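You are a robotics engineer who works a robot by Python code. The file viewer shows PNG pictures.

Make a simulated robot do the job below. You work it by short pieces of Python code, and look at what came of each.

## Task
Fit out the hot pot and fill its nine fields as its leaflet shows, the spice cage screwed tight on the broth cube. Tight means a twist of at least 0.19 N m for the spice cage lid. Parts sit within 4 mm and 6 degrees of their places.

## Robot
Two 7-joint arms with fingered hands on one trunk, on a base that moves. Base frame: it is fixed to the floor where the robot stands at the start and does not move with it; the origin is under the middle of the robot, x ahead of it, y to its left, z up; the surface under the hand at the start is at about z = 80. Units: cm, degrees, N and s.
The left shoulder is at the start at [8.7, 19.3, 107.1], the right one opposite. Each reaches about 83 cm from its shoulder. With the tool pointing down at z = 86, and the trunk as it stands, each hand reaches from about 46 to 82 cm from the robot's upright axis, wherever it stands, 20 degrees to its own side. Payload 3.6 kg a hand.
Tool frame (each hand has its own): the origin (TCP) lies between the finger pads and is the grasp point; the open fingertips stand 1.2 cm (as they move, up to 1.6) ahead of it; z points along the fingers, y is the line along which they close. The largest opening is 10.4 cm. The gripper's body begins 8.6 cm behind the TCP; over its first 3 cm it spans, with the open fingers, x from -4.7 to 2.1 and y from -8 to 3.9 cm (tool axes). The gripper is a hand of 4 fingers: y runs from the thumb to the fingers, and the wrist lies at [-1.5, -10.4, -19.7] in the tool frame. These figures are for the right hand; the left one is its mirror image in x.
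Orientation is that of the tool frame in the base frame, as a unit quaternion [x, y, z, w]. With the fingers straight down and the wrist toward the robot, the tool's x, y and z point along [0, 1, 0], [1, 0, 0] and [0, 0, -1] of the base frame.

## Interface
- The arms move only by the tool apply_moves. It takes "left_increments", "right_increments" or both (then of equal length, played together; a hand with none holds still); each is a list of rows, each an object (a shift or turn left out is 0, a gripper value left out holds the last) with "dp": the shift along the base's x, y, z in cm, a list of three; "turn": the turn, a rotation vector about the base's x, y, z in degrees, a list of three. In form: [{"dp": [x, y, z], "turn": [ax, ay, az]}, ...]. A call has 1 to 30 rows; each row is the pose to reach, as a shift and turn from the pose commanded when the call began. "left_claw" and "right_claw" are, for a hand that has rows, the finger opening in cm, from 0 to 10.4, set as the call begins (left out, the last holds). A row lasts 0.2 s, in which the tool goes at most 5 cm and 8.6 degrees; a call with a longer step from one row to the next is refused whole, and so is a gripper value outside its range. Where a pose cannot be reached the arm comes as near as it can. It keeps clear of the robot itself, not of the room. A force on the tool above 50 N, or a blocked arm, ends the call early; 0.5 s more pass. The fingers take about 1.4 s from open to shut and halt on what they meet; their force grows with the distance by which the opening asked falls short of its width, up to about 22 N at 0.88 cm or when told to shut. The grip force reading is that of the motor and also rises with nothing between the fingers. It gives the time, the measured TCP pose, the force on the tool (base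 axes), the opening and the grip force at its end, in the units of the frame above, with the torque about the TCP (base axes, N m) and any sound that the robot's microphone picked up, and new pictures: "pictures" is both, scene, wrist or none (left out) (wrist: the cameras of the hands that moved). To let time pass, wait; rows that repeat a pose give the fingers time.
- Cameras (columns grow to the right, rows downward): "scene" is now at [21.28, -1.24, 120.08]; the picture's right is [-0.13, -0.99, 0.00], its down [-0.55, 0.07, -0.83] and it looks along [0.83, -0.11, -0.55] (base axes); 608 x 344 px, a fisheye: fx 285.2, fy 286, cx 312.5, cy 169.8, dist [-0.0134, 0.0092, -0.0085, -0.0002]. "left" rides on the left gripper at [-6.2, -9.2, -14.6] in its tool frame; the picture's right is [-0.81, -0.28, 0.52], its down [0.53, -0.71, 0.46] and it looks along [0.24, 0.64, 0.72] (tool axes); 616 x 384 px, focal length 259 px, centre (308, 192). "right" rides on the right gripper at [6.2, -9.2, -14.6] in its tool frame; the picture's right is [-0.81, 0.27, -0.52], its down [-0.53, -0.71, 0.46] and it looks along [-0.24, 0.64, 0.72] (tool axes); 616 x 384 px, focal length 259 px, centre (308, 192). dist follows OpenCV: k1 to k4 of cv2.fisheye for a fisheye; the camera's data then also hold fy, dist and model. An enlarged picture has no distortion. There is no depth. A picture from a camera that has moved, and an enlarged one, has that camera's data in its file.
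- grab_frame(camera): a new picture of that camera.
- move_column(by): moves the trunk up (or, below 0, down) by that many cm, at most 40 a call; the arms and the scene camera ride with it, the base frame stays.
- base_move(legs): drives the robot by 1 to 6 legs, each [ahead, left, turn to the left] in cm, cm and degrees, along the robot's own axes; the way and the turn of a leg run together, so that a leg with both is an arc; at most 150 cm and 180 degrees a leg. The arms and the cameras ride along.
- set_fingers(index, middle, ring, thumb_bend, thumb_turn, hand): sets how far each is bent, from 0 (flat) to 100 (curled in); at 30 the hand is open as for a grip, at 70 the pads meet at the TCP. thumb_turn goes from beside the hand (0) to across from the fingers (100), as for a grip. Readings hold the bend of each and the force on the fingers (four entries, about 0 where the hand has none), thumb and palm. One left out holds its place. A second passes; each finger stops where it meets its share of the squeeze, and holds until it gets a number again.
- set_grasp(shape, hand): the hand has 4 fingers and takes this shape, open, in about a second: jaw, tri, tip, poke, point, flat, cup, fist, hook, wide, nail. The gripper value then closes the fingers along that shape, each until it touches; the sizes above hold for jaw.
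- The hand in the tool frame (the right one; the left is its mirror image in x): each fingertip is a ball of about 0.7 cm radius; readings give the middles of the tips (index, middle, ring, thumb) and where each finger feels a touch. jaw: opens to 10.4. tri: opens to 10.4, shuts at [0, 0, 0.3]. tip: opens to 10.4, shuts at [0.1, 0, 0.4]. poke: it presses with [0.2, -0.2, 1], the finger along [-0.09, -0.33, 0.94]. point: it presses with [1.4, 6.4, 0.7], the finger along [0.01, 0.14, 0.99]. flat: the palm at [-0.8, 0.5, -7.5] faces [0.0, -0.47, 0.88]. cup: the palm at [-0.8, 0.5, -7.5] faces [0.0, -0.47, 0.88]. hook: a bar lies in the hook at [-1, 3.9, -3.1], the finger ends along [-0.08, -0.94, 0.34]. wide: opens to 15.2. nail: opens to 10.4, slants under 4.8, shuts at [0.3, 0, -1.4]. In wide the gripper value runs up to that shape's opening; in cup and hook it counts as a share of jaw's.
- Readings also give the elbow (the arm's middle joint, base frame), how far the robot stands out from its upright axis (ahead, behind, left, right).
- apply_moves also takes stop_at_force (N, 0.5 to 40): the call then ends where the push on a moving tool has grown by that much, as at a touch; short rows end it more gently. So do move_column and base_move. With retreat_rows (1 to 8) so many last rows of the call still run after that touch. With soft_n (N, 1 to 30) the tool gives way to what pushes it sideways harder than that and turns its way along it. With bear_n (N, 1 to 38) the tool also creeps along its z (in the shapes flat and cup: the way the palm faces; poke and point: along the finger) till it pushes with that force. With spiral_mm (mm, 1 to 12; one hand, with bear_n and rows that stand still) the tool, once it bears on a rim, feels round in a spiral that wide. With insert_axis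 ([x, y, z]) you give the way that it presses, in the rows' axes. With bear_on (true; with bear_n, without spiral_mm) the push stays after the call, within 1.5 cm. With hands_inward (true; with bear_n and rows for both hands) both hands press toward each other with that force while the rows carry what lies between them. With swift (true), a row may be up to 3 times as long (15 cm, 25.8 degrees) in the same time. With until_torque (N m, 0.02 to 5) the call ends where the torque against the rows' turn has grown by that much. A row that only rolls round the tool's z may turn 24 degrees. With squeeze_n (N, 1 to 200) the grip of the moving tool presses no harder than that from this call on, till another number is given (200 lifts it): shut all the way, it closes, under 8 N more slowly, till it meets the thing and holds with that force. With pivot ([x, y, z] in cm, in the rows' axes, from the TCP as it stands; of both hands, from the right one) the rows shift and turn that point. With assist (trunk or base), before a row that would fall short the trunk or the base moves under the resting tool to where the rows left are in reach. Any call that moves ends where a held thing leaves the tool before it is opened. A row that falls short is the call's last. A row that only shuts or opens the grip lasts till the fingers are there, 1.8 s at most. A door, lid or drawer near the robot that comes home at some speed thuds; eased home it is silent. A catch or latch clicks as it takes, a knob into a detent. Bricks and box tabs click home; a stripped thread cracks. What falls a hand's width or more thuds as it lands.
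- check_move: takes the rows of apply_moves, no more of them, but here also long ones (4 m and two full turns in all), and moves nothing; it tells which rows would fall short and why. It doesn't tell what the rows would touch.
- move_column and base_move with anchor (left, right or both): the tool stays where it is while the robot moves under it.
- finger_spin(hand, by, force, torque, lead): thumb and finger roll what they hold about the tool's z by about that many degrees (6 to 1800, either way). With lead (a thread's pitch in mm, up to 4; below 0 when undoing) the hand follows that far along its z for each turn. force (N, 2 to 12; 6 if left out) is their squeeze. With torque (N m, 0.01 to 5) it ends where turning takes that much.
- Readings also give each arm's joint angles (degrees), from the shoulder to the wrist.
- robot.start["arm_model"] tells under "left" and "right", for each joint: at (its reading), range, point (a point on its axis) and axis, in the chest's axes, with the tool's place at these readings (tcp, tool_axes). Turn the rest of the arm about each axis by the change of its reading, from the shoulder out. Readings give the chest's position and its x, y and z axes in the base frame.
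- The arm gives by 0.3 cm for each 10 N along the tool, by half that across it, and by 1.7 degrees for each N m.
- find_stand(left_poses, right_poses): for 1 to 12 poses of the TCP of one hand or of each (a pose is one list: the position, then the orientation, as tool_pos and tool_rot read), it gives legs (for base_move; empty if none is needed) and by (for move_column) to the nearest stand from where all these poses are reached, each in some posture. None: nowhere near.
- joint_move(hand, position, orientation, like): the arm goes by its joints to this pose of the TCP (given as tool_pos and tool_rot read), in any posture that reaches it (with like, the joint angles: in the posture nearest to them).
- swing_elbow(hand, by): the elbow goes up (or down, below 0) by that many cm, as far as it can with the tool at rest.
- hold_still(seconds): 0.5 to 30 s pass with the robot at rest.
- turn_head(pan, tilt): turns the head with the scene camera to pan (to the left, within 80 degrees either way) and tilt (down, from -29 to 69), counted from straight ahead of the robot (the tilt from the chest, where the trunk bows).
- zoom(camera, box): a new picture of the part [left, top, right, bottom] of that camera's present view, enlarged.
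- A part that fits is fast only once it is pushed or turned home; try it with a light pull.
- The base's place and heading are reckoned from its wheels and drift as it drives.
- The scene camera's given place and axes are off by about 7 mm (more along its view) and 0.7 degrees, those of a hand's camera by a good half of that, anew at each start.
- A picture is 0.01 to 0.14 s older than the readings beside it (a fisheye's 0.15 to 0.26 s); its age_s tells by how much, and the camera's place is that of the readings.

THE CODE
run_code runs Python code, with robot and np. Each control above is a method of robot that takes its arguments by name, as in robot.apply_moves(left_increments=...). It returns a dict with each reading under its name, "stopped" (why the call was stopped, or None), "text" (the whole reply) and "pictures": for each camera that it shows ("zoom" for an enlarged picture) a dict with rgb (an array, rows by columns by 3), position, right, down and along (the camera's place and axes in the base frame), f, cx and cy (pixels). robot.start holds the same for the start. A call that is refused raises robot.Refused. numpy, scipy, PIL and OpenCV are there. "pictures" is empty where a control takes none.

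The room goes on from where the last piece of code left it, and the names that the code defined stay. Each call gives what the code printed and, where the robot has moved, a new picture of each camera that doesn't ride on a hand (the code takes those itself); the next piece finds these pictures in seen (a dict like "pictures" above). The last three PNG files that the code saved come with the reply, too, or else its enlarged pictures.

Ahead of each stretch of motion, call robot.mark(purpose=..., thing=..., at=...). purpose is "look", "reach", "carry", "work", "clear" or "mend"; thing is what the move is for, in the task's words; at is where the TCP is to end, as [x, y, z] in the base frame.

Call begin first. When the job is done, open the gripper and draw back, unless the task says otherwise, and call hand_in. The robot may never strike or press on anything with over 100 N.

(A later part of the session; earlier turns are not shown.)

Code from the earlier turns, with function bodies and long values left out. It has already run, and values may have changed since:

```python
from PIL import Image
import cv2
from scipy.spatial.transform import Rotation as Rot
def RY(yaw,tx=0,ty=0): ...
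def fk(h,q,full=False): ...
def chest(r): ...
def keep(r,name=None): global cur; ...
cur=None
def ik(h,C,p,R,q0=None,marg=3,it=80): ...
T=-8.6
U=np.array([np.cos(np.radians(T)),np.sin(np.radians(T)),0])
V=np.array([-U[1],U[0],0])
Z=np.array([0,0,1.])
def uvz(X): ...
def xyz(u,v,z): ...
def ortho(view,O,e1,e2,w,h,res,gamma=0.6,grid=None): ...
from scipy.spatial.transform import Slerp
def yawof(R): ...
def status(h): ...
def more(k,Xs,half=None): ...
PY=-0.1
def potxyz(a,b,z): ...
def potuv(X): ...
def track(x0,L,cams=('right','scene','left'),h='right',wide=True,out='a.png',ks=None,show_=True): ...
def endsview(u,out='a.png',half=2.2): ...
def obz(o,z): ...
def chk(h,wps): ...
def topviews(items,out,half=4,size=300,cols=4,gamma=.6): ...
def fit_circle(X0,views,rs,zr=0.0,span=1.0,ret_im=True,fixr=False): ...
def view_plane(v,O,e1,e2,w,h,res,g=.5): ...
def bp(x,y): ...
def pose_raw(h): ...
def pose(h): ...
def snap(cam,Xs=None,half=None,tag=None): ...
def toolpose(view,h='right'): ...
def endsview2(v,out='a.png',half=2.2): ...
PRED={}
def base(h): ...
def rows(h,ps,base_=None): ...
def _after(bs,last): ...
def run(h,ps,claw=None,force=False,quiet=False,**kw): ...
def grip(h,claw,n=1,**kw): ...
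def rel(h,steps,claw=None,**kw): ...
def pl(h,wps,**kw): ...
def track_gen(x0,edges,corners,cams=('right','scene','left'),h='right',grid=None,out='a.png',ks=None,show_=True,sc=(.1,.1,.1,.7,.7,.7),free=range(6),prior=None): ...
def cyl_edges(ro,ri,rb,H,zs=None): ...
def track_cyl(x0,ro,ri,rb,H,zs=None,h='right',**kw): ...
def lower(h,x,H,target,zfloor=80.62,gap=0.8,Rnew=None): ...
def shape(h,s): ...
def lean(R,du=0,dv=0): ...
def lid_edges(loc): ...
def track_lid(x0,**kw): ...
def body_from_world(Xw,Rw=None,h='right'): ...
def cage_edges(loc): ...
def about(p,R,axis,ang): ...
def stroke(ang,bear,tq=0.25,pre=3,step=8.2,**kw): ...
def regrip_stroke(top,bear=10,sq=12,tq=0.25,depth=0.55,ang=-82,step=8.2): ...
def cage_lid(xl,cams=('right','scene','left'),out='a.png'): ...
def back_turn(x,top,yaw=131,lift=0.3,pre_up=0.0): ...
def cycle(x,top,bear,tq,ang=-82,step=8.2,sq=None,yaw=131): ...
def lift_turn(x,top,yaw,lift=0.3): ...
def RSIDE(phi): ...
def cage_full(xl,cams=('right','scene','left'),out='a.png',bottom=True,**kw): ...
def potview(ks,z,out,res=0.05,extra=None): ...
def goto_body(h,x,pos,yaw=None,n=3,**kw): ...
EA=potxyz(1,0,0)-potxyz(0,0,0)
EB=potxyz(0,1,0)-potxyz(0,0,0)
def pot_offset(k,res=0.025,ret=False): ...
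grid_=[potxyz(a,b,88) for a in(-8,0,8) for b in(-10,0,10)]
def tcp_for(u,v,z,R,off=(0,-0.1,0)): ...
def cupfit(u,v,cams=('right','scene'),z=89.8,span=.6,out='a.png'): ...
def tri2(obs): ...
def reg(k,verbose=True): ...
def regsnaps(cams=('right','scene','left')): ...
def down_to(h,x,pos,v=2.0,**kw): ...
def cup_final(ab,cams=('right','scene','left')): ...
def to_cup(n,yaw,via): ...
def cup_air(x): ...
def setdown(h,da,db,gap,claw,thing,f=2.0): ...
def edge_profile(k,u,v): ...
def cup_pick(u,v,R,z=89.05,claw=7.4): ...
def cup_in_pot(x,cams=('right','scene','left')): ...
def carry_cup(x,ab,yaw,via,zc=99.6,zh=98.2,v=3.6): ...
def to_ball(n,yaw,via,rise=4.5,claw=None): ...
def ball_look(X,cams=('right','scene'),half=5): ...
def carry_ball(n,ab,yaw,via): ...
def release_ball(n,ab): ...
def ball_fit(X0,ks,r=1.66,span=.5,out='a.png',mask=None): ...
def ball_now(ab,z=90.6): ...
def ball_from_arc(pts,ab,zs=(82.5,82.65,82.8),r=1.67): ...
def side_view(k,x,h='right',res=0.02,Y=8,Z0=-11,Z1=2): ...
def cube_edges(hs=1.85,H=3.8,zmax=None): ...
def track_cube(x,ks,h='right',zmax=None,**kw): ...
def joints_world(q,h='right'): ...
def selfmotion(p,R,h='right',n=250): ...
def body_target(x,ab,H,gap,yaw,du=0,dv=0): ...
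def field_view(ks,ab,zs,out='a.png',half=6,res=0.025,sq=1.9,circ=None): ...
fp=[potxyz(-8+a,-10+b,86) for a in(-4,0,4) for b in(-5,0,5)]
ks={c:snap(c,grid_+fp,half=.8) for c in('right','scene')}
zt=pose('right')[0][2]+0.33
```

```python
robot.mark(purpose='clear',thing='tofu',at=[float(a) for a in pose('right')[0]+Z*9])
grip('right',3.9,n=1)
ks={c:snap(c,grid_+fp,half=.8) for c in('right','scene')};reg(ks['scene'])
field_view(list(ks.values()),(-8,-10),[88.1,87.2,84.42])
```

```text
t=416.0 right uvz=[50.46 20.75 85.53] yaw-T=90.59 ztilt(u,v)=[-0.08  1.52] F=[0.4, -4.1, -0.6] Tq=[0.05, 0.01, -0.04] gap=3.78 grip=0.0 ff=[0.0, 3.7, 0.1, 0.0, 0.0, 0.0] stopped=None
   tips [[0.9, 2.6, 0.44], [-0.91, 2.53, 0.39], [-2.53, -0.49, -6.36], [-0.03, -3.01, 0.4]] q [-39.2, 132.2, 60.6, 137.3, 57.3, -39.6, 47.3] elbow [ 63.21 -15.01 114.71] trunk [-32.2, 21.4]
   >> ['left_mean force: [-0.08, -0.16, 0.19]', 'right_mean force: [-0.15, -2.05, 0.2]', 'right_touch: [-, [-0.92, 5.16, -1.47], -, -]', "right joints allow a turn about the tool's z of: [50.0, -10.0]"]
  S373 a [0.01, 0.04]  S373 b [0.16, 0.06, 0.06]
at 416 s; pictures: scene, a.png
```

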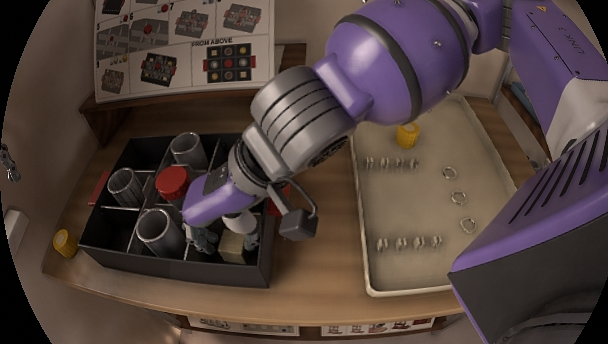

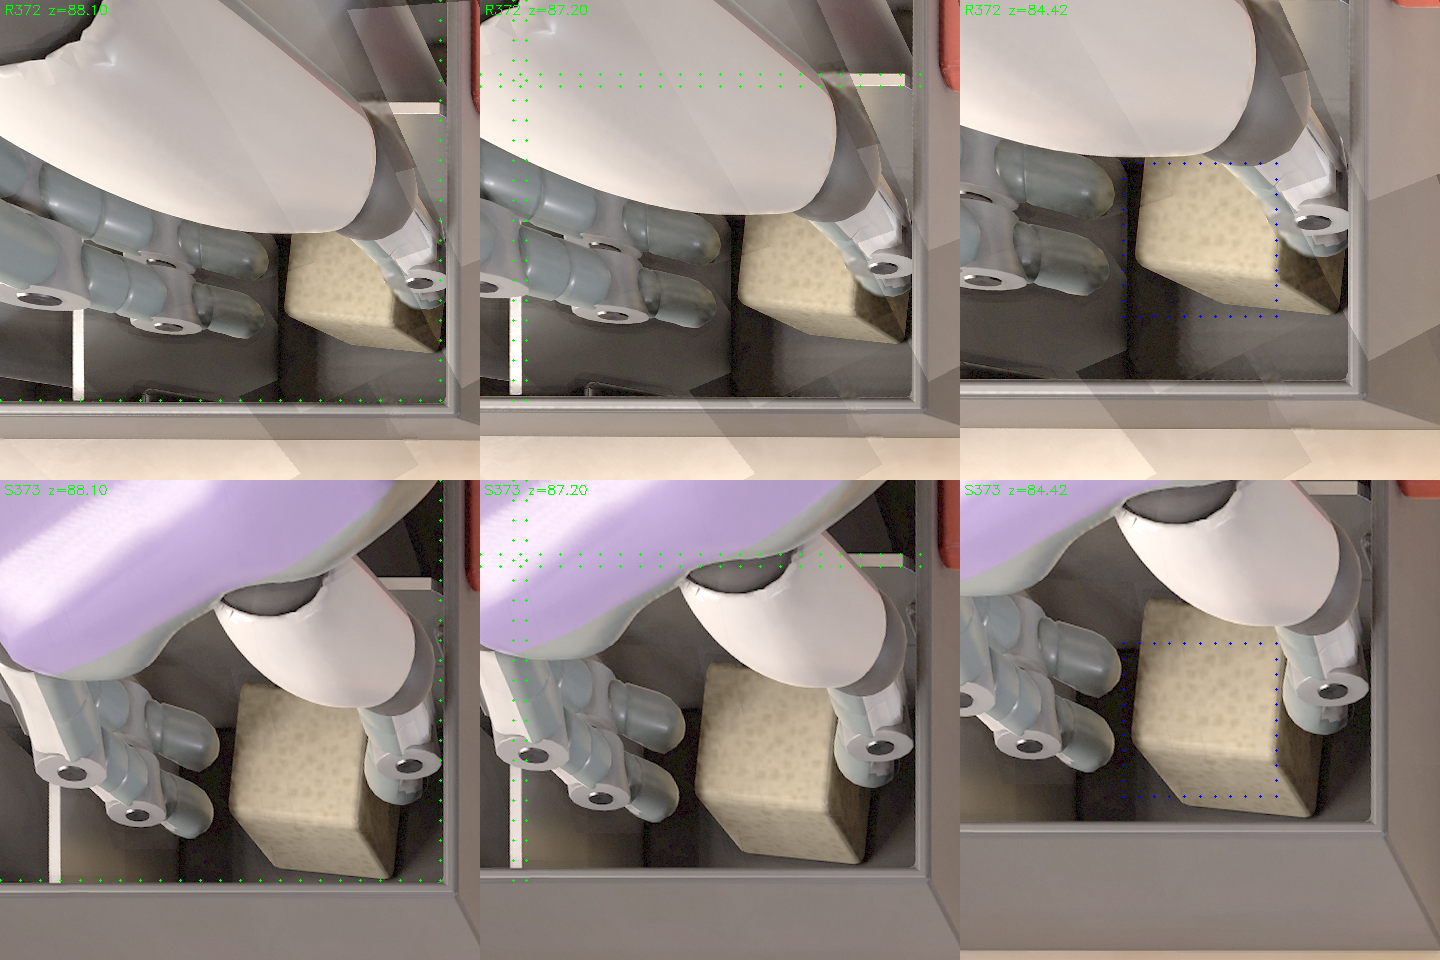

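```python
PRED.pop('right',None)
robot.mark(purpose='mend',thing='tofu',at=[float(a) for a in potxyz(-6.9,-10.2,84.1)])
rel('right',[(0,-0.05,0.3),(0.1,-0.05,1.5),(0.3,0,3.4),(0.7,0.1,5.4),(0.9,0.1,6.5),(1.0,0.1,6.8)],claw=3.1)
shape('right','tip')
ks={c:snap(c,grid_+fp,half=.8) for c in('right','scene','left')}
for k in ks.values(): reg(k)
field_view(list(ks.values()),(-8,-10),[87.2,84.42])
```

```text
t=417.5 right uvz=[51.4  21.01 92.44] yaw-T=90.74 ztilt(u,v)=[-0.07  1.43] F=[0.8, -0.3, -0.5] Tq=[0.0, 0.04, 0.01] gap=3.17 grip=0.0 ff=[0.0, 0.0, 0.0, 0.1, 0.1, 0.0] stopped=None
   tips [[0.83, 2.25, 0.43], [-0.89, 2.25, 0.41], [-2.51, -0.7, -5.52], [-0.01, -2.33, 0.27]] q [-26.1, 131.2, 62.1, 135.9, 78.9, -39.5, 36.3] elbow [ 61.64 -16.18 119.76] trunk [-32.2, 21.4]
   >> ["right joints allow a turn about the tool's z of: [60.0, -90.0]"]
t=418.4 right uvz=[51.4  21.02 92.41] yaw-T=90.74 ztilt(u,v)=[-0.08  1.42] F=[0.0, 0.2, -0.2] Tq=[-0.01, -0.01, -0.03] gap=9.54 grip=0.1 ff=[0.1, 0.1, 0.1, 0.0, 0.0, 0.0] stopped=None
   tips [[0.02, 5.5, 0.25], [-0.95, -0.34, -4.33], [-2.51, -0.7, -5.52], [0.01, -5.86, 0.19]] q [-26.1, 131.2, 62.1, 135.9, 78.8, -39.5, 36.3] elbow [ 61.64 -16.18 119.76] trunk [-32.2, 21.4]
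  R374 a [-0.04, -0.04, -0.01]  R374 b [-0.01, -0.04]
  S375 a [0.01, 0.01, 0.04]  S375 b [0.04, 0.06, 0.39]
  L376 a [0.14, 0.11]  L376 b [-0.21, -0.26, -0.19, -0.24]
at 419 s; pictures: scene, a.png
```

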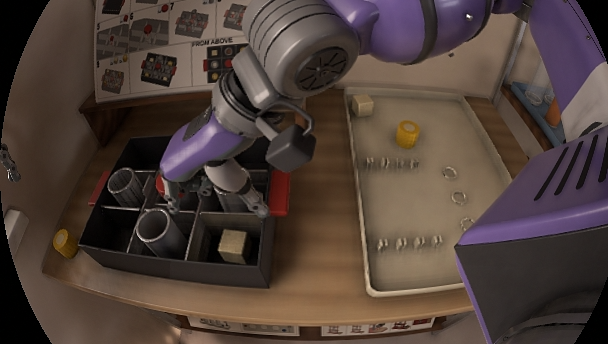

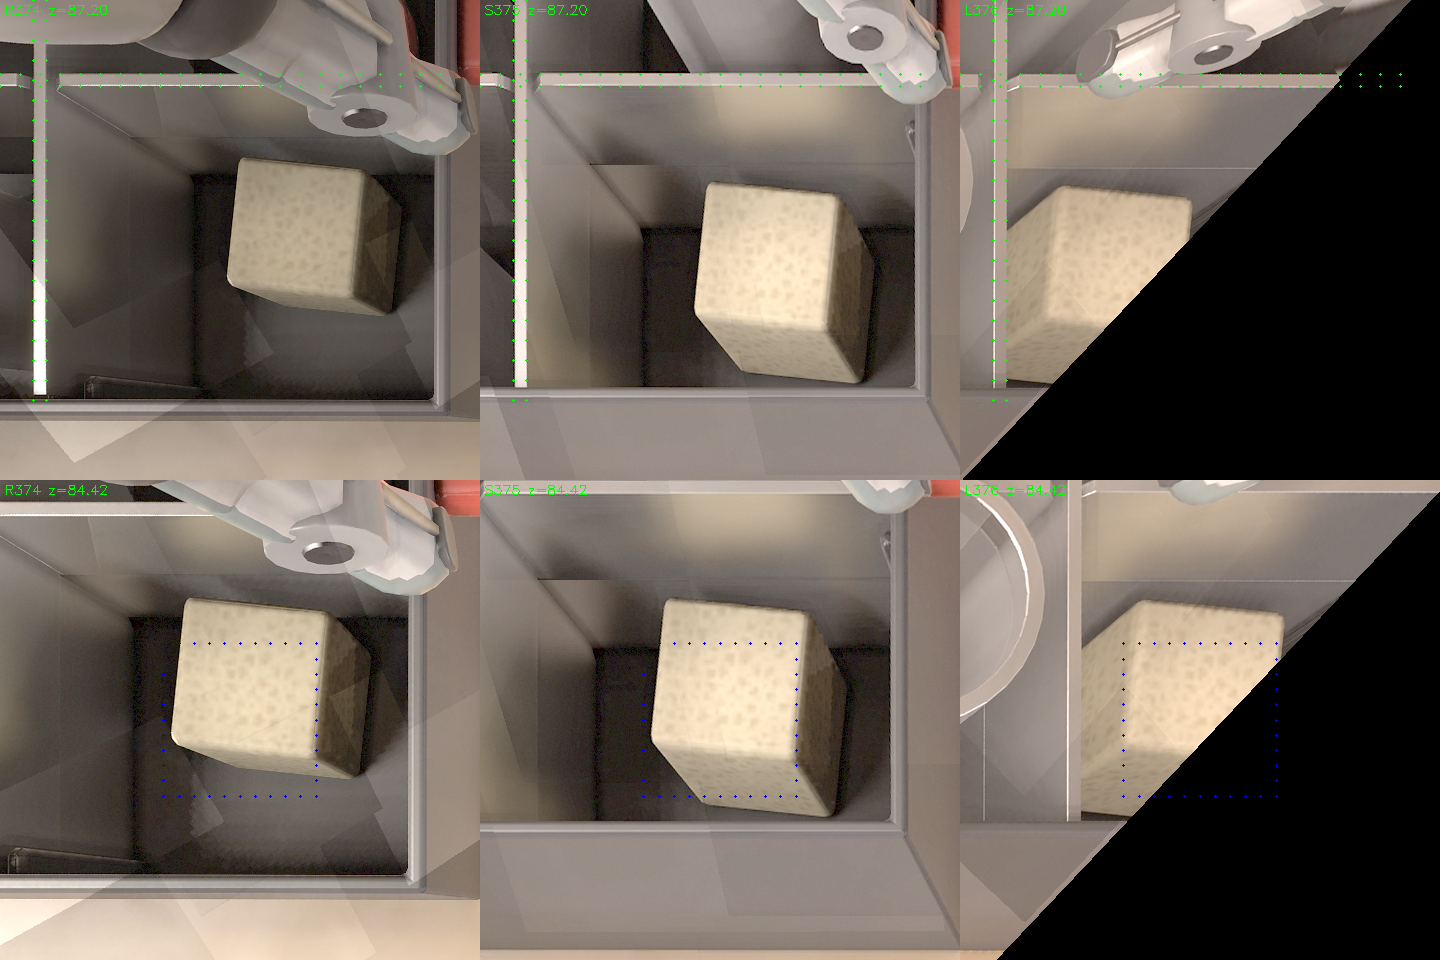

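```python
Rm=RY(T+PY+87);Xm=potxyz(-6.92,-10.3,0)-Rm.apply([0,-0.1,0])
run('right',pl('right',[(Xm+Z*90.2,Rm)],v=0.55),claw=4.0)
p,R=pose('right');pts=[p+R.apply([0,y,z]) for y in(-4,0,4) for z in(0,-3,-6)]
kk=snap('scene',pts+grid_,half=.7);kl=snap('left',pts+grid_,half=.7);kr=snap('right',pts+grid_,half=.8)
for k in(kk,kl,kr): reg(k)
Image.fromarray(np.hstack([side_view(kk,0.85,Y=7,Z0=-9,res=0.0175),side_view(kk,0.0,Y=7,Z0=-9,res=0.0175)])).save('a.png')
Image.fromarray(np.hstack([side_view(kl,0.85,Y=7,Z0=-9,res=0.0175),side_view(kr,0.85,Y=7,Z0=-9,res=0.0175)])).save('b.png')
```

```text
t=420.4 right uvz=[51.7  20.92 90.23] yaw-T=87.06 ztilt(u,v)=[-0.06  0.3 ] F=[0.1, 0.1, -0.6] Tq=[0.02, -0.04, -0.02] gap=3.99 grip=0.1 ff=[0.0, 0.0, 0.0, 0.0, 0.0, 0.1] stopped=None
   tips [[0.08, 2.53, 0.43], [-0.93, -0.39, -4.84], [-2.48, -0.64, -5.57], [-0.04, -2.86, 0.32]] q [-29.2, 132.0, 61.7, 136.9, 71.3, -41.7, 44.5] elbow [ 62.24 -15.6  117.87] trunk [-32.2, 21.4]
   >> ["right joints allow a turn about the tool's z of: [50.0, -90.0]"]
  S377 a [0.01, 0.01, 0.01]  S377 b [0.04, 0.09, 0.06]
  L378 a [0.11, 0.09]  L378 b [-0.26, -0.24]
  R379 a [0.14, 0.19]  R379 b [0.11, 0.09]
S377 gap 3.99 cam in tool [ 17.9 -12.7 -29.5] [[0.08, 2.53, 0.43], [-0.93, -0.39, -4.84], [-2.48, -0.64, -5.57], [-0.04, -2.86, 0.32]]
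S377 gap 3.99 cam in tool [ 17.9 -12.7 -29.5] [[0.08, 2.53, 0.43], [-0.93, -0.39, -4.84], [-2.48, -0.64, -5.57], [-0.04, -2.86, 0.32]]
L378 gap 3.99 cam in tool [ 18.8  24.2 -26.7] [[0.08, 2.53, 0.43], [-0.93, -0.39, -4.84], [-2.48, -0.64, -5.57], [-0.04, -2.86, 0.32]]
R379 gap 3.99 cam in tool [  6.2  -9.2 -14.4] [[0.08, 2.53, 0.43], [-0.93, -0.39, -4.84], [-2.48, -0.64, -5.57], [-0.04, -2.86, 0.32]]
at 420 s; pictures: scene, a.png, b.png
```

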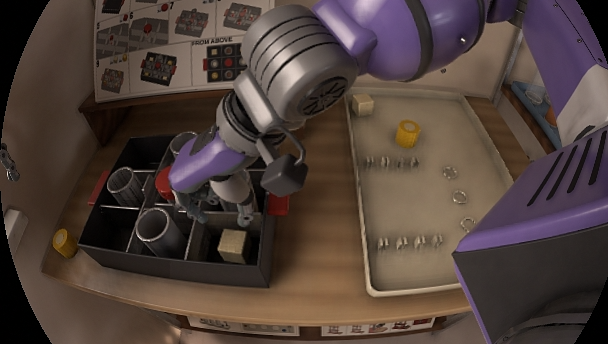

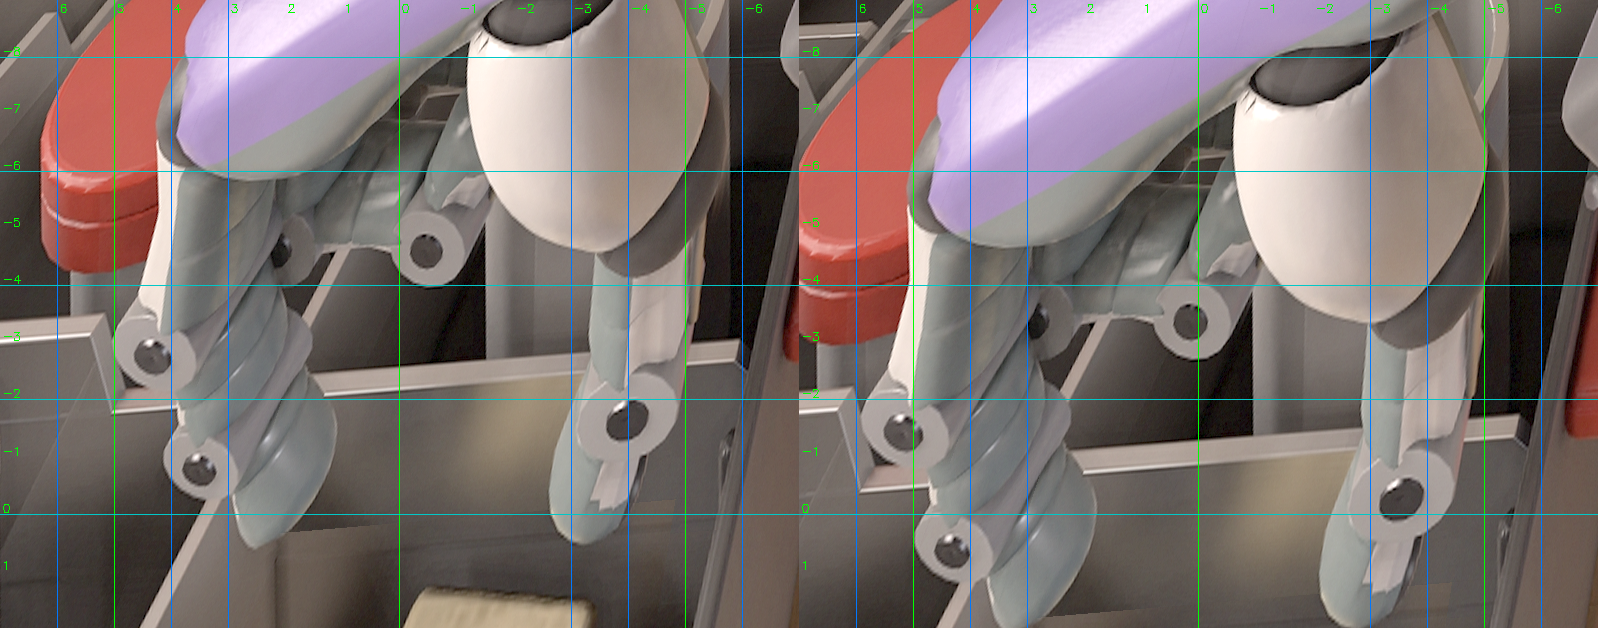

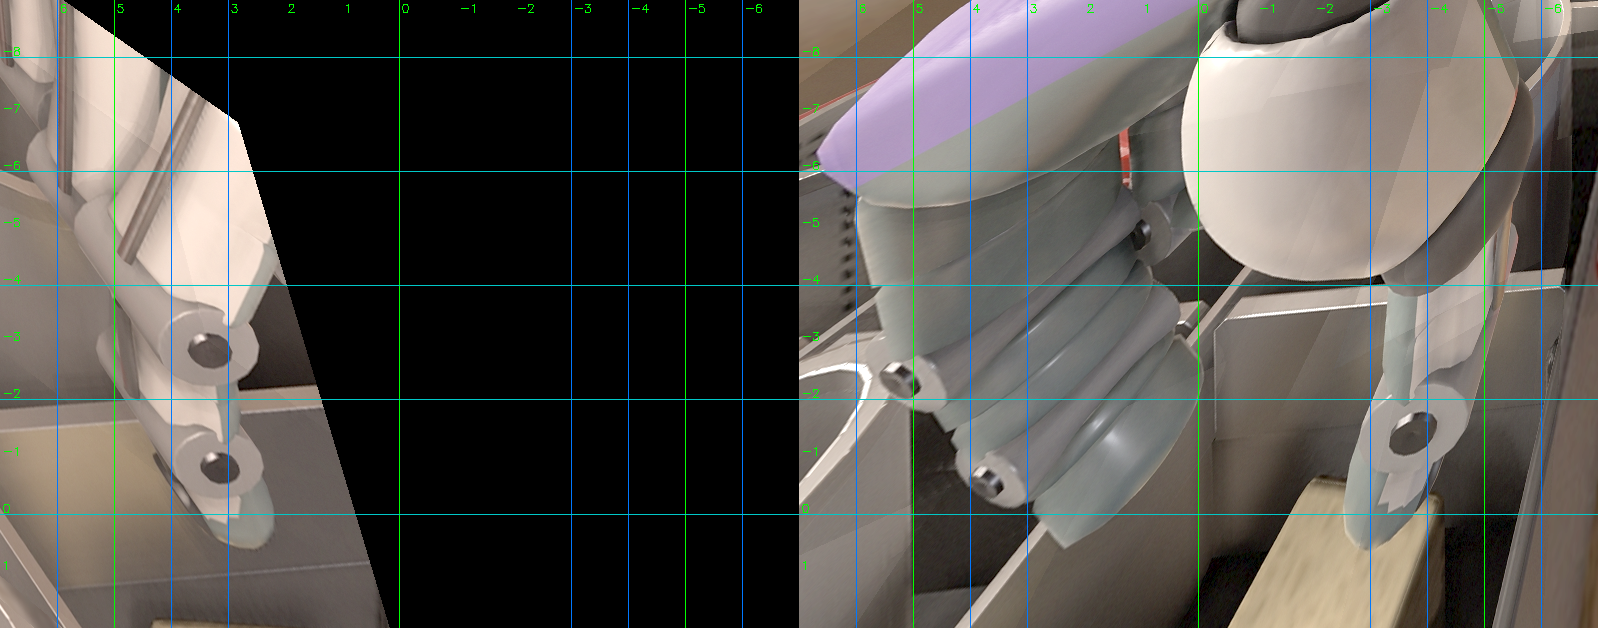

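```python
q,Q=base('right');p,R=pose('right')
Rm=lean(RY(T+PY+87),du=5,dv=-2.5);err=0.16*EA+0.10*EB
Xm=potxyz(-6.95,-10.25,83.84)-Rm.apply([0.02,-0.165,0.37])+err;print(potuv(Xm))
d=Xm-p;Q2=Rm*R.inv()*Q
ps=[(q+d*[s,s,t],Slerp([0,1],Rot.concatenate([Q,Q2]))(s)) for s,t in zip([.3,.6,.85,1,1,1,1,1,1,1,1,1,1],[.07,.15,.23,.31,.39,.47,.55,.63,.71,.79,.87,.95,1])]
run('right',ps,stop_at_force=2.5)
ks={c:snap(c,grid_+fp,half=.8) for c in('right','scene')};reg(ks['scene'])
field_view(list(ks.values()),(-8,-10),[88.1,87.2,84.42])
```

```text
[-6.79 -9.97 84.2 ]
t=423.8 right uvz=[51.54 21.02 84.17] yaw-T=86.72 ztilt(u,v)=[ 5.1  -2.58] F=[1.2, -0.4, 0.6] Tq=[0.01, -0.03, 0.01] gap=4.0 grip=0.0 ff=[0.0, 0.0, 0.6, 0.0, 0.1, 0.1] stopped=stopped in row 13 (right hand): the force on the tool changed by as much as was asked; the commanded pose now lies on the row's line, as far along as the tool got
   tips [[0.01, 2.68, 0.4], [-0.94, -0.35, -4.73], [-2.47, -0.67, -5.55], [-0.04, -2.86, 0.32]] q [-37.6, 137.8, 58.5, 137.2, 51.9, -46.7, 56.1] elbow [ 63.45 -11.72 115.71] trunk [-32.0, 21.6]
   >> ['right_touch: [-, -, [-3.02, 2.46, -2.69], -]', "right joints allow a turn about the tool's z of: [40.0, -20.0]", "stopped in row 13 (right hand): the force on the tool changed by as much as was asked; the commanded pose now lies on the row's line, as far along as the tool got"]
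  S381 a [0.01, 0.01]  S381 b [0.04, 0.01, 0.06, 0.04]
at 424 s; pictures: scene, a.png
```

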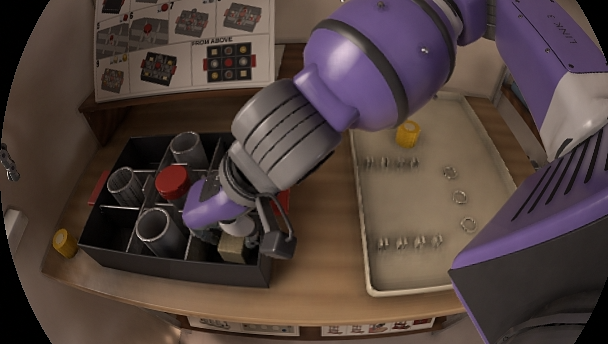

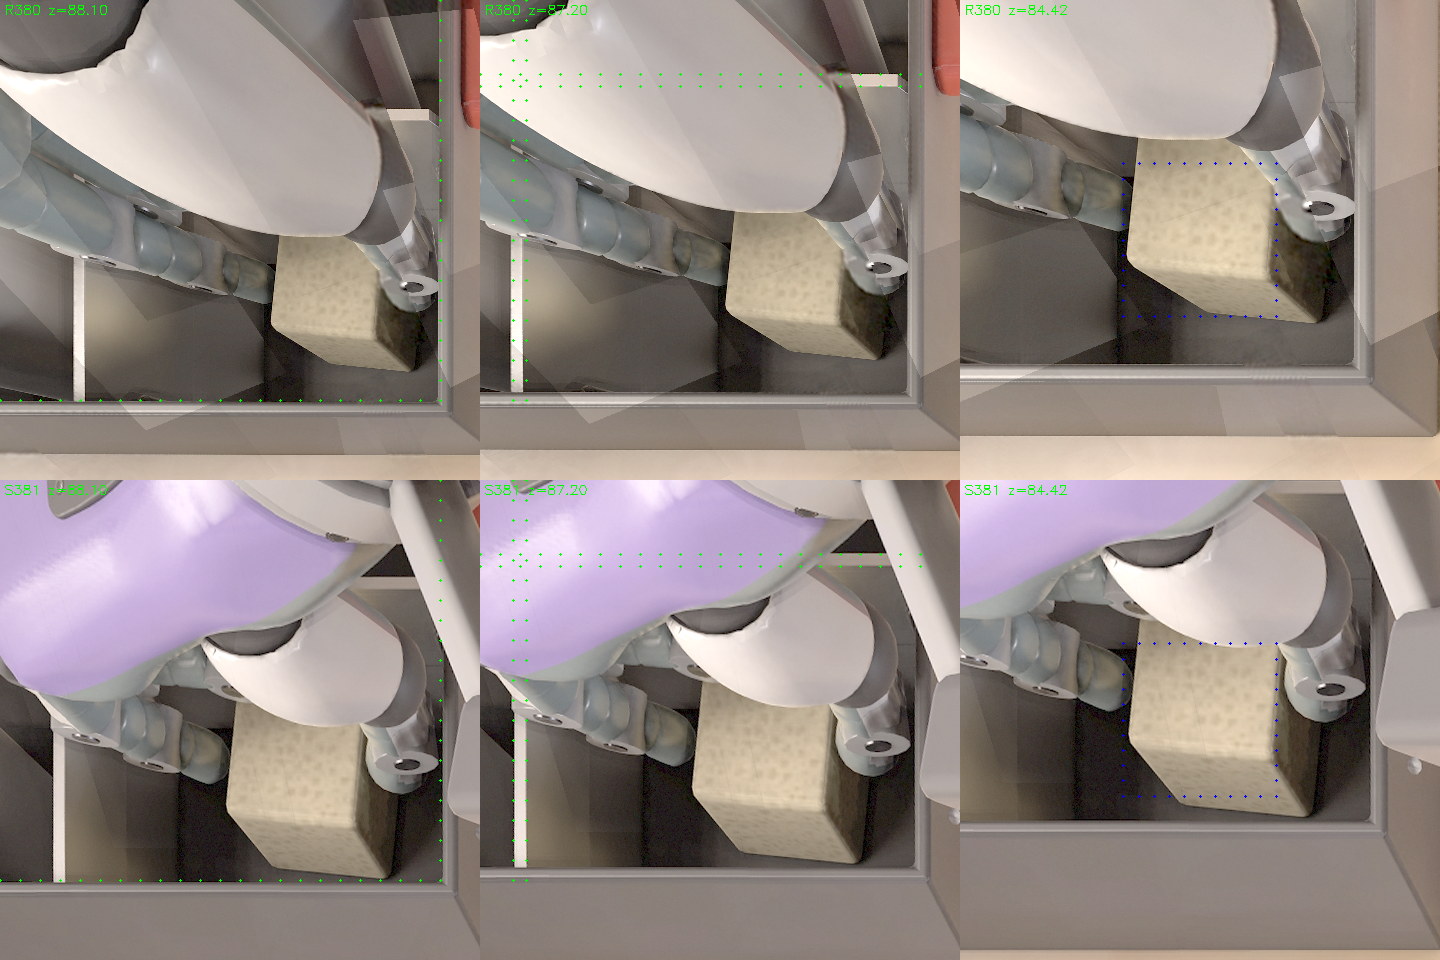

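```python
PRED.pop('right',None)
grip('right',0,n=1,squeeze_n=7)
assert 2.7<cur['right_finger_gap']<3.8
q,Q=base('right');piv=potxyz(-6.92,-10.28,83.8)
def move_about(q,Q,piv,d,rv,fr,zs):
    return [(piv+Rot.from_rotvec(rv*s,degrees=True).apply(q-piv)+d*s+Z*z,Rot.from_rotvec(rv*s,degrees=True)*Q) for s,z in zip(fr,zs)]
run('right',move_about(q,Q,piv,-1.08*EA+0.26*EB,Z*5.6+U*1.3,[0,.25,.55,.85,1],[.25,.38,.4,.38,.35]),stop_at_force=4)
ks={c:snap(c,grid_+fp,half=.8) for c in('right','scene')};reg(ks['scene'])
field_view(list(ks.values()),(-8,-10),[88.1,87.2,84.42+pose('right')[0][2]-84.17])
```

```text
t=424.9 right uvz=[51.54 21.04 84.16] yaw-T=86.73 ztilt(u,v)=[ 5.08 -2.61] F=[0.4, 0.4, 0.1] Tq=[0.02, -0.03, -0.05] gap=3.44 grip=6.8 ff=[6.0, 0.1, 0.4, 0.1, 6.1, 0.1] stopped=None
   tips [[0.0, 2.4, 0.36], [-0.94, -0.4, -5.18], [-2.42, -0.67, -5.99], [0.05, -2.52, 0.33]] q [-37.6, 137.8, 58.4, 137.2, 51.9, -46.7, 56.1] elbow [ 63.45 -11.72 115.71] trunk [-32.0, 21.6]
   >> ['left_mean force: [0.13, -0.16, 0.06]', 'right_mean force: [-0.04, -0.06, 0.36]', 'right_touch: [[0.04, 1.93, 0.5], -, [-3.0, 2.21, -2.67], [0.0, -1.9, 0.35]]', "right joints allow a turn about the tool's z of: [40.0, -20.0]"]
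t=426.3 right uvz=[50.4  21.22 84.62] yaw-T=92.26 ztilt(u,v)=[ 5.41 -0.79] F=[-0.3, -0.6, -0.6] Tq=[0.02, 0.02, 0.0] gap=3.43 grip=6.8 ff=[6.0, 0.0, 0.1, 0.1, 6.0, 0.0] stopped=None
   tips [[0.0, 2.4, 0.36], [-0.92, -0.26, -5.83], [-2.46, -0.5, -6.52], [0.05, -2.52, 0.33]] q [-36.8, 137.9, 58.0, 137.9, 52.3, -43.1, 52.0] elbow [ 63.59 -12.07 115.92] trunk [-32.0, 21.6]
   >> ['right_touch: [[-0.04, 1.94, 0.43], -, -, [-0.04, -1.88, 0.31]]', "right joints allow a turn about the tool's z of: [40.0, -20.0]"]
  S383 a [0.01, 0.01]  S383 b [0.01, 0.06, 0.04]
at 426 s; pictures: scene, a.png
```

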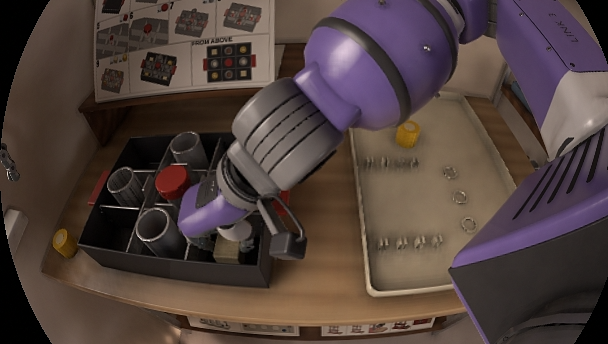

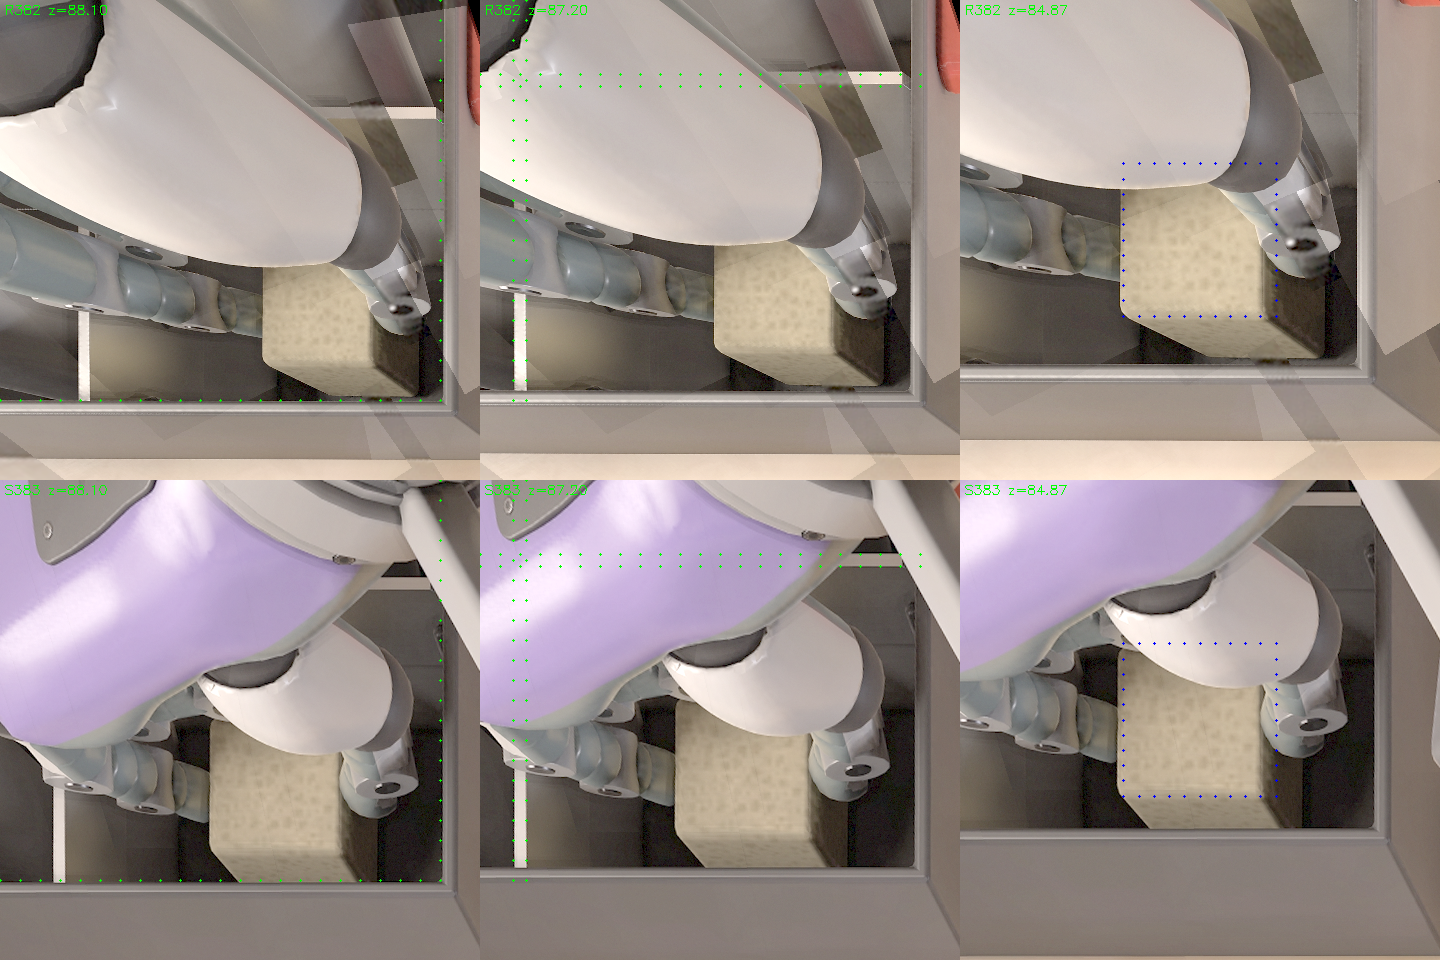

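```python
rel('right',[(0,-0.14,-0.06),(0.0,-0.24,-0.14),(0,-0.24,-0.26),(0,-0.24,-0.38),(0,-0.24,-0.5),(0,-0.24,-0.62),(0,-0.24,-0.74)],stop_at_force=2)
robot.mark(purpose='clear',thing='tofu',at=[float(a) for a in pose('right')[0]+Z*9])
grip('right',4.0,n=1)
ks={c:snap(c,grid_+fp,half=.8) for c in('right','scene')};reg(ks['scene'])
field_view(list(ks.values()),(-8,-10),[88.1,87.2,84.42])
```

```text
t=428.2 right uvz=[50.43 20.98 84.27] yaw-T=92.15 ztilt(u,v)=[ 5.36 -0.9 ] F=[0.2, 0.3, 0.9] Tq=[-0.03, 0.0, 0.01] gap=3.43 grip=7.1 ff=[6.2, 0.1, 0.1, 0.0, 6.2, 0.0] stopped=stopped in row 7 (right hand): the force on the tool changed by as much as was asked; the commanded pose now lies on the row's line, as far along as the tool got
   tips [[0.0, 2.4, 0.36], [-0.92, -0.26, -5.83], [-2.46, -0.5, -6.52], [0.05, -2.52, 0.33]] q [-37.4, 137.6, 57.6, 138.1, 51.2, -43.2, 52.4] elbow [ 63.46 -12.09 115.51] trunk [-32.0, 21.6]
   >> ['right_touch: [[-0.06, 1.94, 0.34], -, -, [0.05, -1.81, 0.26]]', "right joints allow a turn about the tool's z of: [40.0, -20.0]", "stopped in row 7 (right hand): the force on the tool changed by as much as was asked; the commanded pose now lies on the row's line, as far along as the tool got"]
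t=429.0 right uvz=[50.44 20.99 84.26] yaw-T=92.16 ztilt(u,v)=[ 5.36 -0.85] F=[0.9, 0.6, -0.5] Tq=[0.0, 0.03, -0.01] gap=3.8 grip=0.0 ff=[0.0, 0.0, 0.0, 0.0, 0.1, 0.0] stopped=None
   tips [[0.0, 2.58, 0.42], [-0.92, -0.26, -5.83], [-2.46, -0.5, -6.52], [0.02, -2.66, 0.36]] q [-37.5, 137.6, 57.6, 138.1, 51.0, -43.2, 52.4] elbow [ 63.51 -12.   115.41] trunk [-32.0, 21.6]
   >> ['left_mean force: [-0.13, 0.1, 0.09]', 'right_mean force: [-0.21, 0.04, 0.63]', "right joints allow a turn about the tool's z of: [40.0, -20.0]"]
  S385 a [0.01, 0.01]  S385 b [0.04, 0.06, 0.06]
at 429 s; pictures: scene, a.png
```

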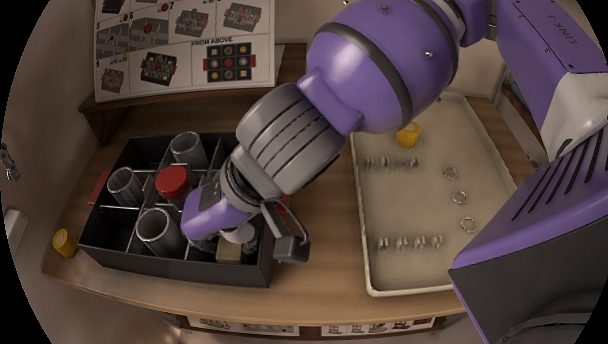

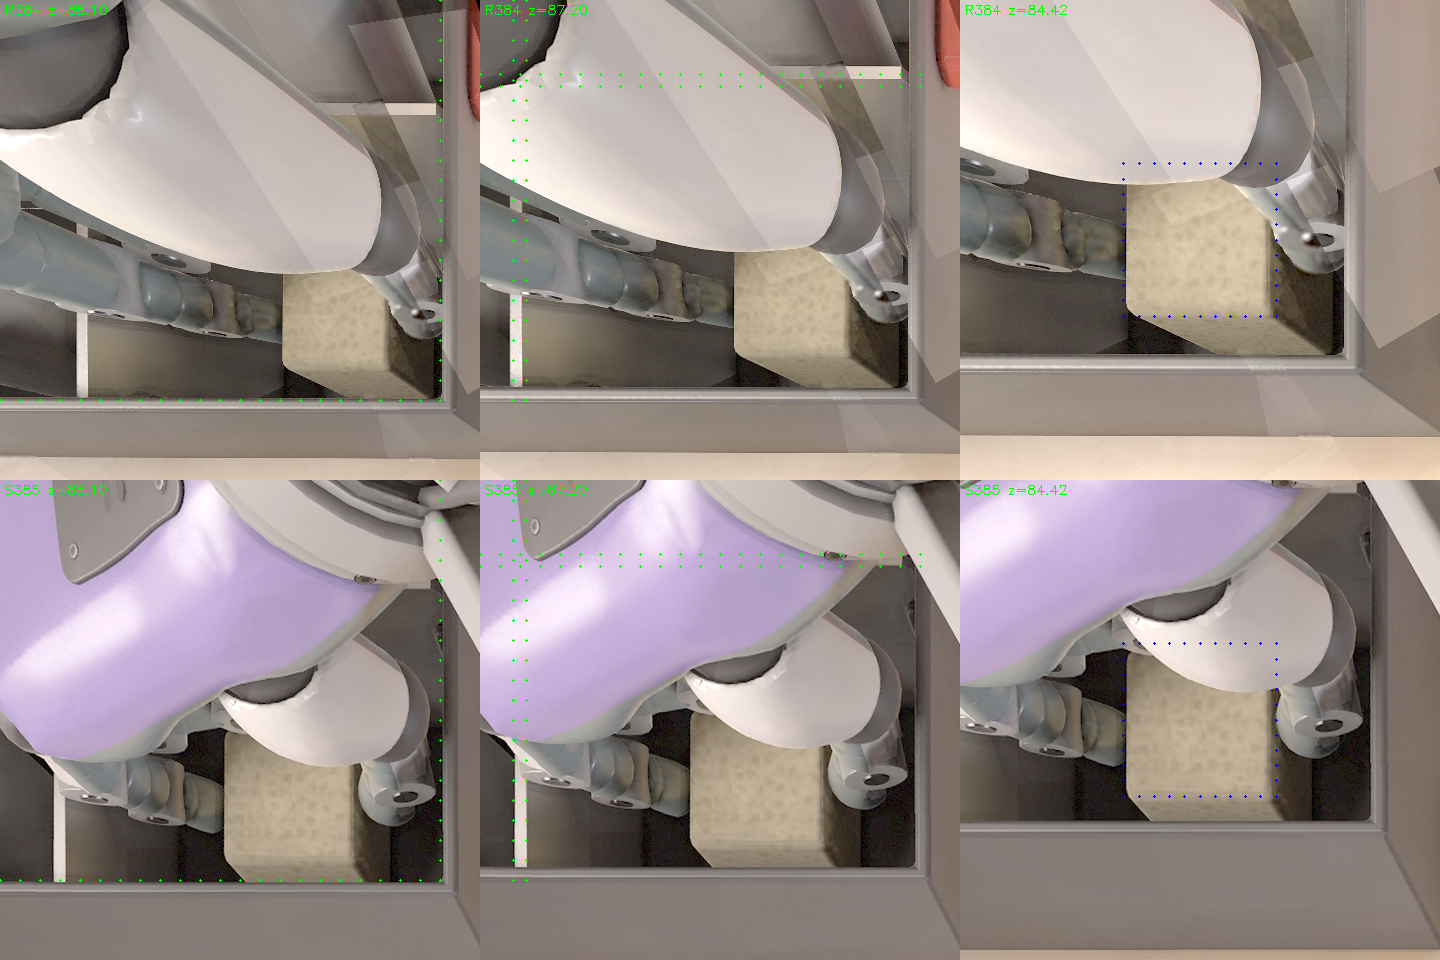

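```python
def RL(yaw,du=4,dv=0): return Rot.from_euler('z',yaw-90,degrees=True)*lean(RY(T+90),du=du,dv=dv)
q,Q=base('right')
X1=xyz(86.42,-2.1,84.2)
seq=[(q+Z*9.5,Q),(xyz(68,7,94),RL(58)),(X1+Z*6,RL(16)),(X1,RL(16)),(X1+Z*9,RL(20)),(xyz(70,8,96),RL(55)),(potxyz(8,10,96),RL(90)),(potxyz(8,10,84.2),RL(90))]
print(chk('right',seq))
seq2=seq+[(potxyz(8,10,94),RL(90)),(xyz(69,8,94),RL(85)),(xyz(76.4,-10.2,90),RL(80)),(xyz(76.4,-10.2,84.4),RL(80)),(xyz(76.4,-10.2,92),RL(80)),(xyz(68,8,95),RL(90))]
print(chk('right',seq2))
for (X_,R_) in seq:
    S=selfmotion(X_,R_,n=60);S=S[np.argsort(S[:,10])];print(uvz(X_),len(S))
    for i in(0,len(S)//4,len(S)//2): print('    ',S[i,:3].round(0),S[i,3:10].round(0),S[i,10].round(2))
```

```text
right hand would fall short: row 7, 8 (row 7: joint 2 at its end (1 is at the shoulder); short by 8.2 cm and 9.0 degrees; another posture of the arm reaches the last pose; with assist the robot looks for a place from which the rows are in reach)
right hand would fall short: row 7, 8, 9, 10 (row 7: joint 2 at its end (1 is at the shoulder); short by 8.2 cm and 9.0 degrees; another posture of the arm reaches the last pose; with assist the robot looks for a place from which the rows are in reach)
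[50.43 20.98 93.76] 26
     [ 64. -13. 103.] [106.  44. -60. 138.  72. -82.  29.] 2.0
     [ 56. -12. 130.] [ -2. 147.  42. 138.  79. -24.  46.] 2.48
     [ 56. -12. 130.] [ -2. 147.  42. 138.  79. -24.  46.] 2.48
[68.  7. 94.] 29
     [ 57. -28. 101.] [ 74.  69. -23. 130.  71. -83.  22.] 1.44
     [ 54. -28. 124.] [ 18. 120.  12. 130.  85. -36.  34.] 1.6
     [ 50. -19. 133.] [ 20. 146.  -4. 130.  96.  -8.  33.] 2.07
[86.42 -2.1  90.2 ] 40
     [ 58. -25.  99.] [ 75.  61. -22.  99.  47. -86.  31.] 0.86
     [ 58. -25. 121.] [ -4. 121.  19.  99.  76. -42.  57.] 1.3
     [ 57. -15. 129.] [  -0.  146.   -8.   99.  -85.   15. -119.] 2.08
[86.42 -2.1  84.2 ] 41
     [ 57. -25.  97.] [ 66.  61. -22.  98.  43. -78.  33.] 0.73
     [ 58. -28. 107.] [115.  74. -89.  98.  56. -60.  50.] 1.27
     [ 58. -28. 105.] [ 100.   74.  -71.   98. -126.   63. -133.] 2.03
[86.42 -2.1  93.2 ] 36
     [ 59. -25. 100.] [ 80.  63. -23.  98.  51. -87.  27.] 0.9
     [ 57. -26. 119.] [ -3. 116.  26.  98.  80. -48.  45.] 1.25
     [ 56. -18. 129.] [   5.  142.   -5.   98.  -75.   20. -137.] 2.03
[70.  8. 96.] 25
     [ 59. -25. 102.] [ 84.  66. -29. 125.  71. -87.  24.] 1.43
     [ 54. -27. 124.] [ 13. 120.  20. 125.  89. -40.  33.] 1.58
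     [ 51. -20. 132.] [ 20. 142.   2. 125. 104. -17.  28.] 1.94
[66.43 40.93 96.  ] 21
     [ 60.   5. 103.] [109.  10. -50.  71.  63. -81.  -9.] 1.38
     [ 61.   2. 118.] [ 141.   16. -108.   71.  111.  -47.   -7.] 2.04
     [ 60.   5. 103.] [ 109.   10.  -50.   71. -117.   81.  171.] 2.73
[66.43 40.93 84.2 ] 24
     [59.  4. 97.] [ 97.  11. -53.  71.  57. -71. -12.] 1.14
     [ 62.   2. 104.] [114.  18. -84.  71.  79. -53.  -4.] 1.32
     [60.  3. 99.] [ 102.   14.  -63.   71. -116.   65.  171.] 2.49
at 429 s; pictures: scene
```

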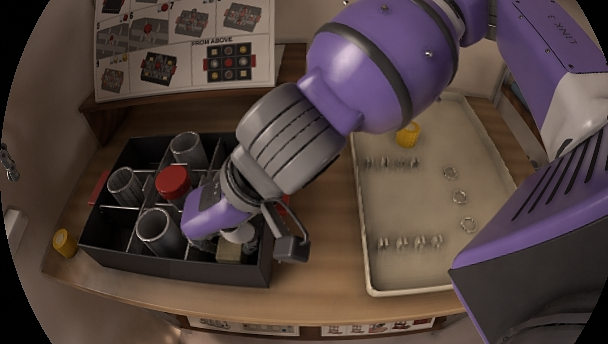

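```python
C=chest(cur);qn=np.array(cur['right_joint angles'],float)
Rup=RL(88,du=4)
qa,e=ik('right',C,q+Z*10.5,Rup,qn,marg=0);print(qa.round(0),e)
for like in([80,63,-23,98,51,-87,27],[95,68,-50,98,55,-75,38]):
    qb,e=ik('right',C,X1+Z*8,RL(16),like,marg=0);print(qb.round(0),e)
    for s in np.linspace(0,1,9):
        qq=qa+(qb-qa)*s;J,t=joints_world(qq);tt,Rr=fk('right',qq);Rw=Rot.from_matrix(C[1]@Rr);z=Rw.apply([0,0,1])
        print(round(s,2),'tcp',t.round(1),'wrist',J[5].round(0),'elbow',J[3].round(0),'yaw',round(yawof(Rw)-T),'z',np.degrees([z@U,z@V]).round(0))
```

```text
[-19. 135.  63. 139.  79. -44.  45.] 0.005215525586908382
[ 79.  62. -24.  99.  48. -88.  31.] 0.00016808915325857026
0.0 tcp [50.4 21.  94.8] wrist [ 50.  11. 115.] elbow [ 61. -15. 123.] yaw 88 z [ 4. -0.]
0.12 tcp [62.3 17.1 98.6] wrist [ 56.   7. 117.] elbow [ 58. -21. 123.] yaw 72 z [14. -1.]
0.25 tcp [ 71.6  10.4 102.4] wrist [ 60.   2. 120.] elbow [ 56. -27. 122.] yaw 56 z [19. -3.]
0.38 tcp [ 77.9   2.6 104.4] wrist [ 64.  -4. 121.] elbow [ 54. -31. 119.] yaw 42 z [21. -5.]
0.5 tcp [ 81.7  -4.3 103.8] wrist [ 67.  -9. 120.] elbow [ 53. -33. 114.] yaw 29 z [19. -6.]
0.62 tcp [ 83.9  -8.6 101. ] wrist [ 70. -12. 118.] elbow [ 53. -34. 110.] yaw 20 z [15. -5.]
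0.75 tcp [85.2 -9.5 97.2] wrist [ 72. -12. 115.] elbow [ 54. -32. 105.] yaw 15 z [10. -3.]
0.88 tcp [86.  -7.  93.9] wrist [ 75. -10. 113.] elbow [ 56. -29. 102.] yaw 14 z [ 5. -3.]
1.0 tcp [86.4 -2.1 92.2] wrist [ 76.  -5. 112.] elbow [ 59. -25. 100.] yaw 16 z [ 1. -4.]
[ 95.  71. -50.  99.  57. -78.  39.] 0.0003806279308376623
0.0 tcp [50.4 21.  94.8] wrist [ 50.  11. 115.] elbow [ 61. -15. 123.] yaw 88 z [ 4. -0.]
0.12 tcp [62.3 16.7 98. ] wrist [ 56.   7. 117.] elbow [ 58. -21. 124.] yaw 71 z [13. -2.]
0.25 tcp [ 71.3   9.7 101.4] wrist [ 61.   2. 119.] elbow [ 55. -26. 123.] yaw 54 z [17. -4.]
0.38 tcp [ 77.3   2.  103. ] wrist [ 64.  -4. 120.] elbow [ 53. -31. 121.] yaw 40 z [17. -5.]
0.5 tcp [ 80.9  -4.5 102.2] wrist [ 67.  -9. 119.] elbow [ 52. -33. 117.] yaw 27 z [15. -4.]
0.62 tcp [83.  -8.2 99.4] wrist [ 70. -12. 117.] elbow [ 52. -34. 112.] yaw 19 z [11. -3.]
0.75 tcp [84.4 -8.6 96. ] wrist [ 72. -12. 114.] elbow [ 53. -33. 108.] yaw 15 z [ 7. -1.]
0.88 tcp [85.5 -6.1 93.2] wrist [ 75. -10. 112.] elbow [ 56. -31. 106.] yaw 14 z [ 3. -1.]
1.0 tcp [86.4 -2.1 92.2] wrist [ 76.  -5. 112.] elbow [ 59. -27. 105.] yaw 16 z [ 1. -4.]
at 429 s; pictures: none, as the robot has not moved
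```

```python
q,Q=base('right')
robot.mark(purpose='reach',thing='tofu',at=[float(a) for a in X1])
rel('right',[(0,0,d) for d in(0.4,1.2,2.6,4.6,7.0,9.0,10.2,10.5)])
R1=RL(15.8);Xh=X1+Z*6.5
r=keep(robot.joint_move(hand='right',position=[float(a) for a in Xh],orientation=[float(a) for a in R1.as_quat()],like=[79,62,-24,99,48,-88,31]));PRED.clear();status('right')
ks={c:snap(c,[X1+xyz(a,b,-1) for a in(-2,2) for b in(-2,2)],half=.7) for c in('right','scene')}
xt=track_cube(body_from_world(xyz(86.42,-2.1,84.42),RY(T+15.8)),ks,free=[0,1,5])
ks2={c:snap(c,grid_+fp,half=.8) for c in('scene','left')}
for k in ks2.values(): reg(k)
field_view(list(ks2.values()),(-8,-10),[84.42],out='b.png')
```

```text
t=431.0 right uvz=[50.38 21.   94.59] yaw-T=92.22 ztilt(u,v)=[ 5.24 -0.73] F=[0.2, 0.4, 0.1] Tq=[0.02, 0.01, 0.02] gap=3.91 grip=0.1 ff=[0.1, 0.0, 0.0, 0.0, 0.0, 0.1] stopped=None
   tips [[-0.02, 2.74, 0.42], [-0.98, -0.39, -4.69], [-2.53, -0.78, -5.53], [0.03, -2.83, 0.33]] q [-18.3, 135.6, 62.3, 137.9, 81.9, -43.0, 38.5] elbow [ 60.51 -14.84 122.65] trunk [-32.0, 21.6]
   >> ["right joints allow a turn about the tool's z of: [40.0, -80.0]"]
t=434.4 right uvz=[86.51 -2.07 90.68] yaw-T=15.81 ztilt(u,v)=[ 1.2  -3.84] F=[-0.3, 0.7, -0.1] Tq=[0.03, 0.0, 0.01] gap=3.91 grip=0.0 ff=[0.2, 0.0, 0.0, 0.1, 0.0, 0.1] stopped=None
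   tips [[-0.02, 2.74, 0.42], [-0.98, -0.39, -4.69], [-2.53, -0.78, -5.53], [0.03, -2.83, 0.33]] q [75.8, 61.6, -22.4, 98.8, 46.8, -86.6, 31.6] elbow [ 58.75 -24.6   99.06] trunk [-32.0, 21.6]
t 434.4 x [ 0.53 -0.09  6.25  0.11  4.03  2.01] scores [-79, -79, -79, -75, -75, -75]
   top [ 28.05 -32.9   84.41] uvz [86.41 -2.01 84.41] bottom [ 28.06 -32.9   80.61] yaw-pot 13.9 tilt [0.1 0. ]
  S388 a [0.01, 0.01, 0.04]  S388 b [0.04, 0.01, 0.06, 0.06]
  L389 a [0.09, 0.14, 0.11]  L389 b [-0.21, -0.26, -0.19, -0.24]
at 434 s; pictures: scene, a.png, b.png
```

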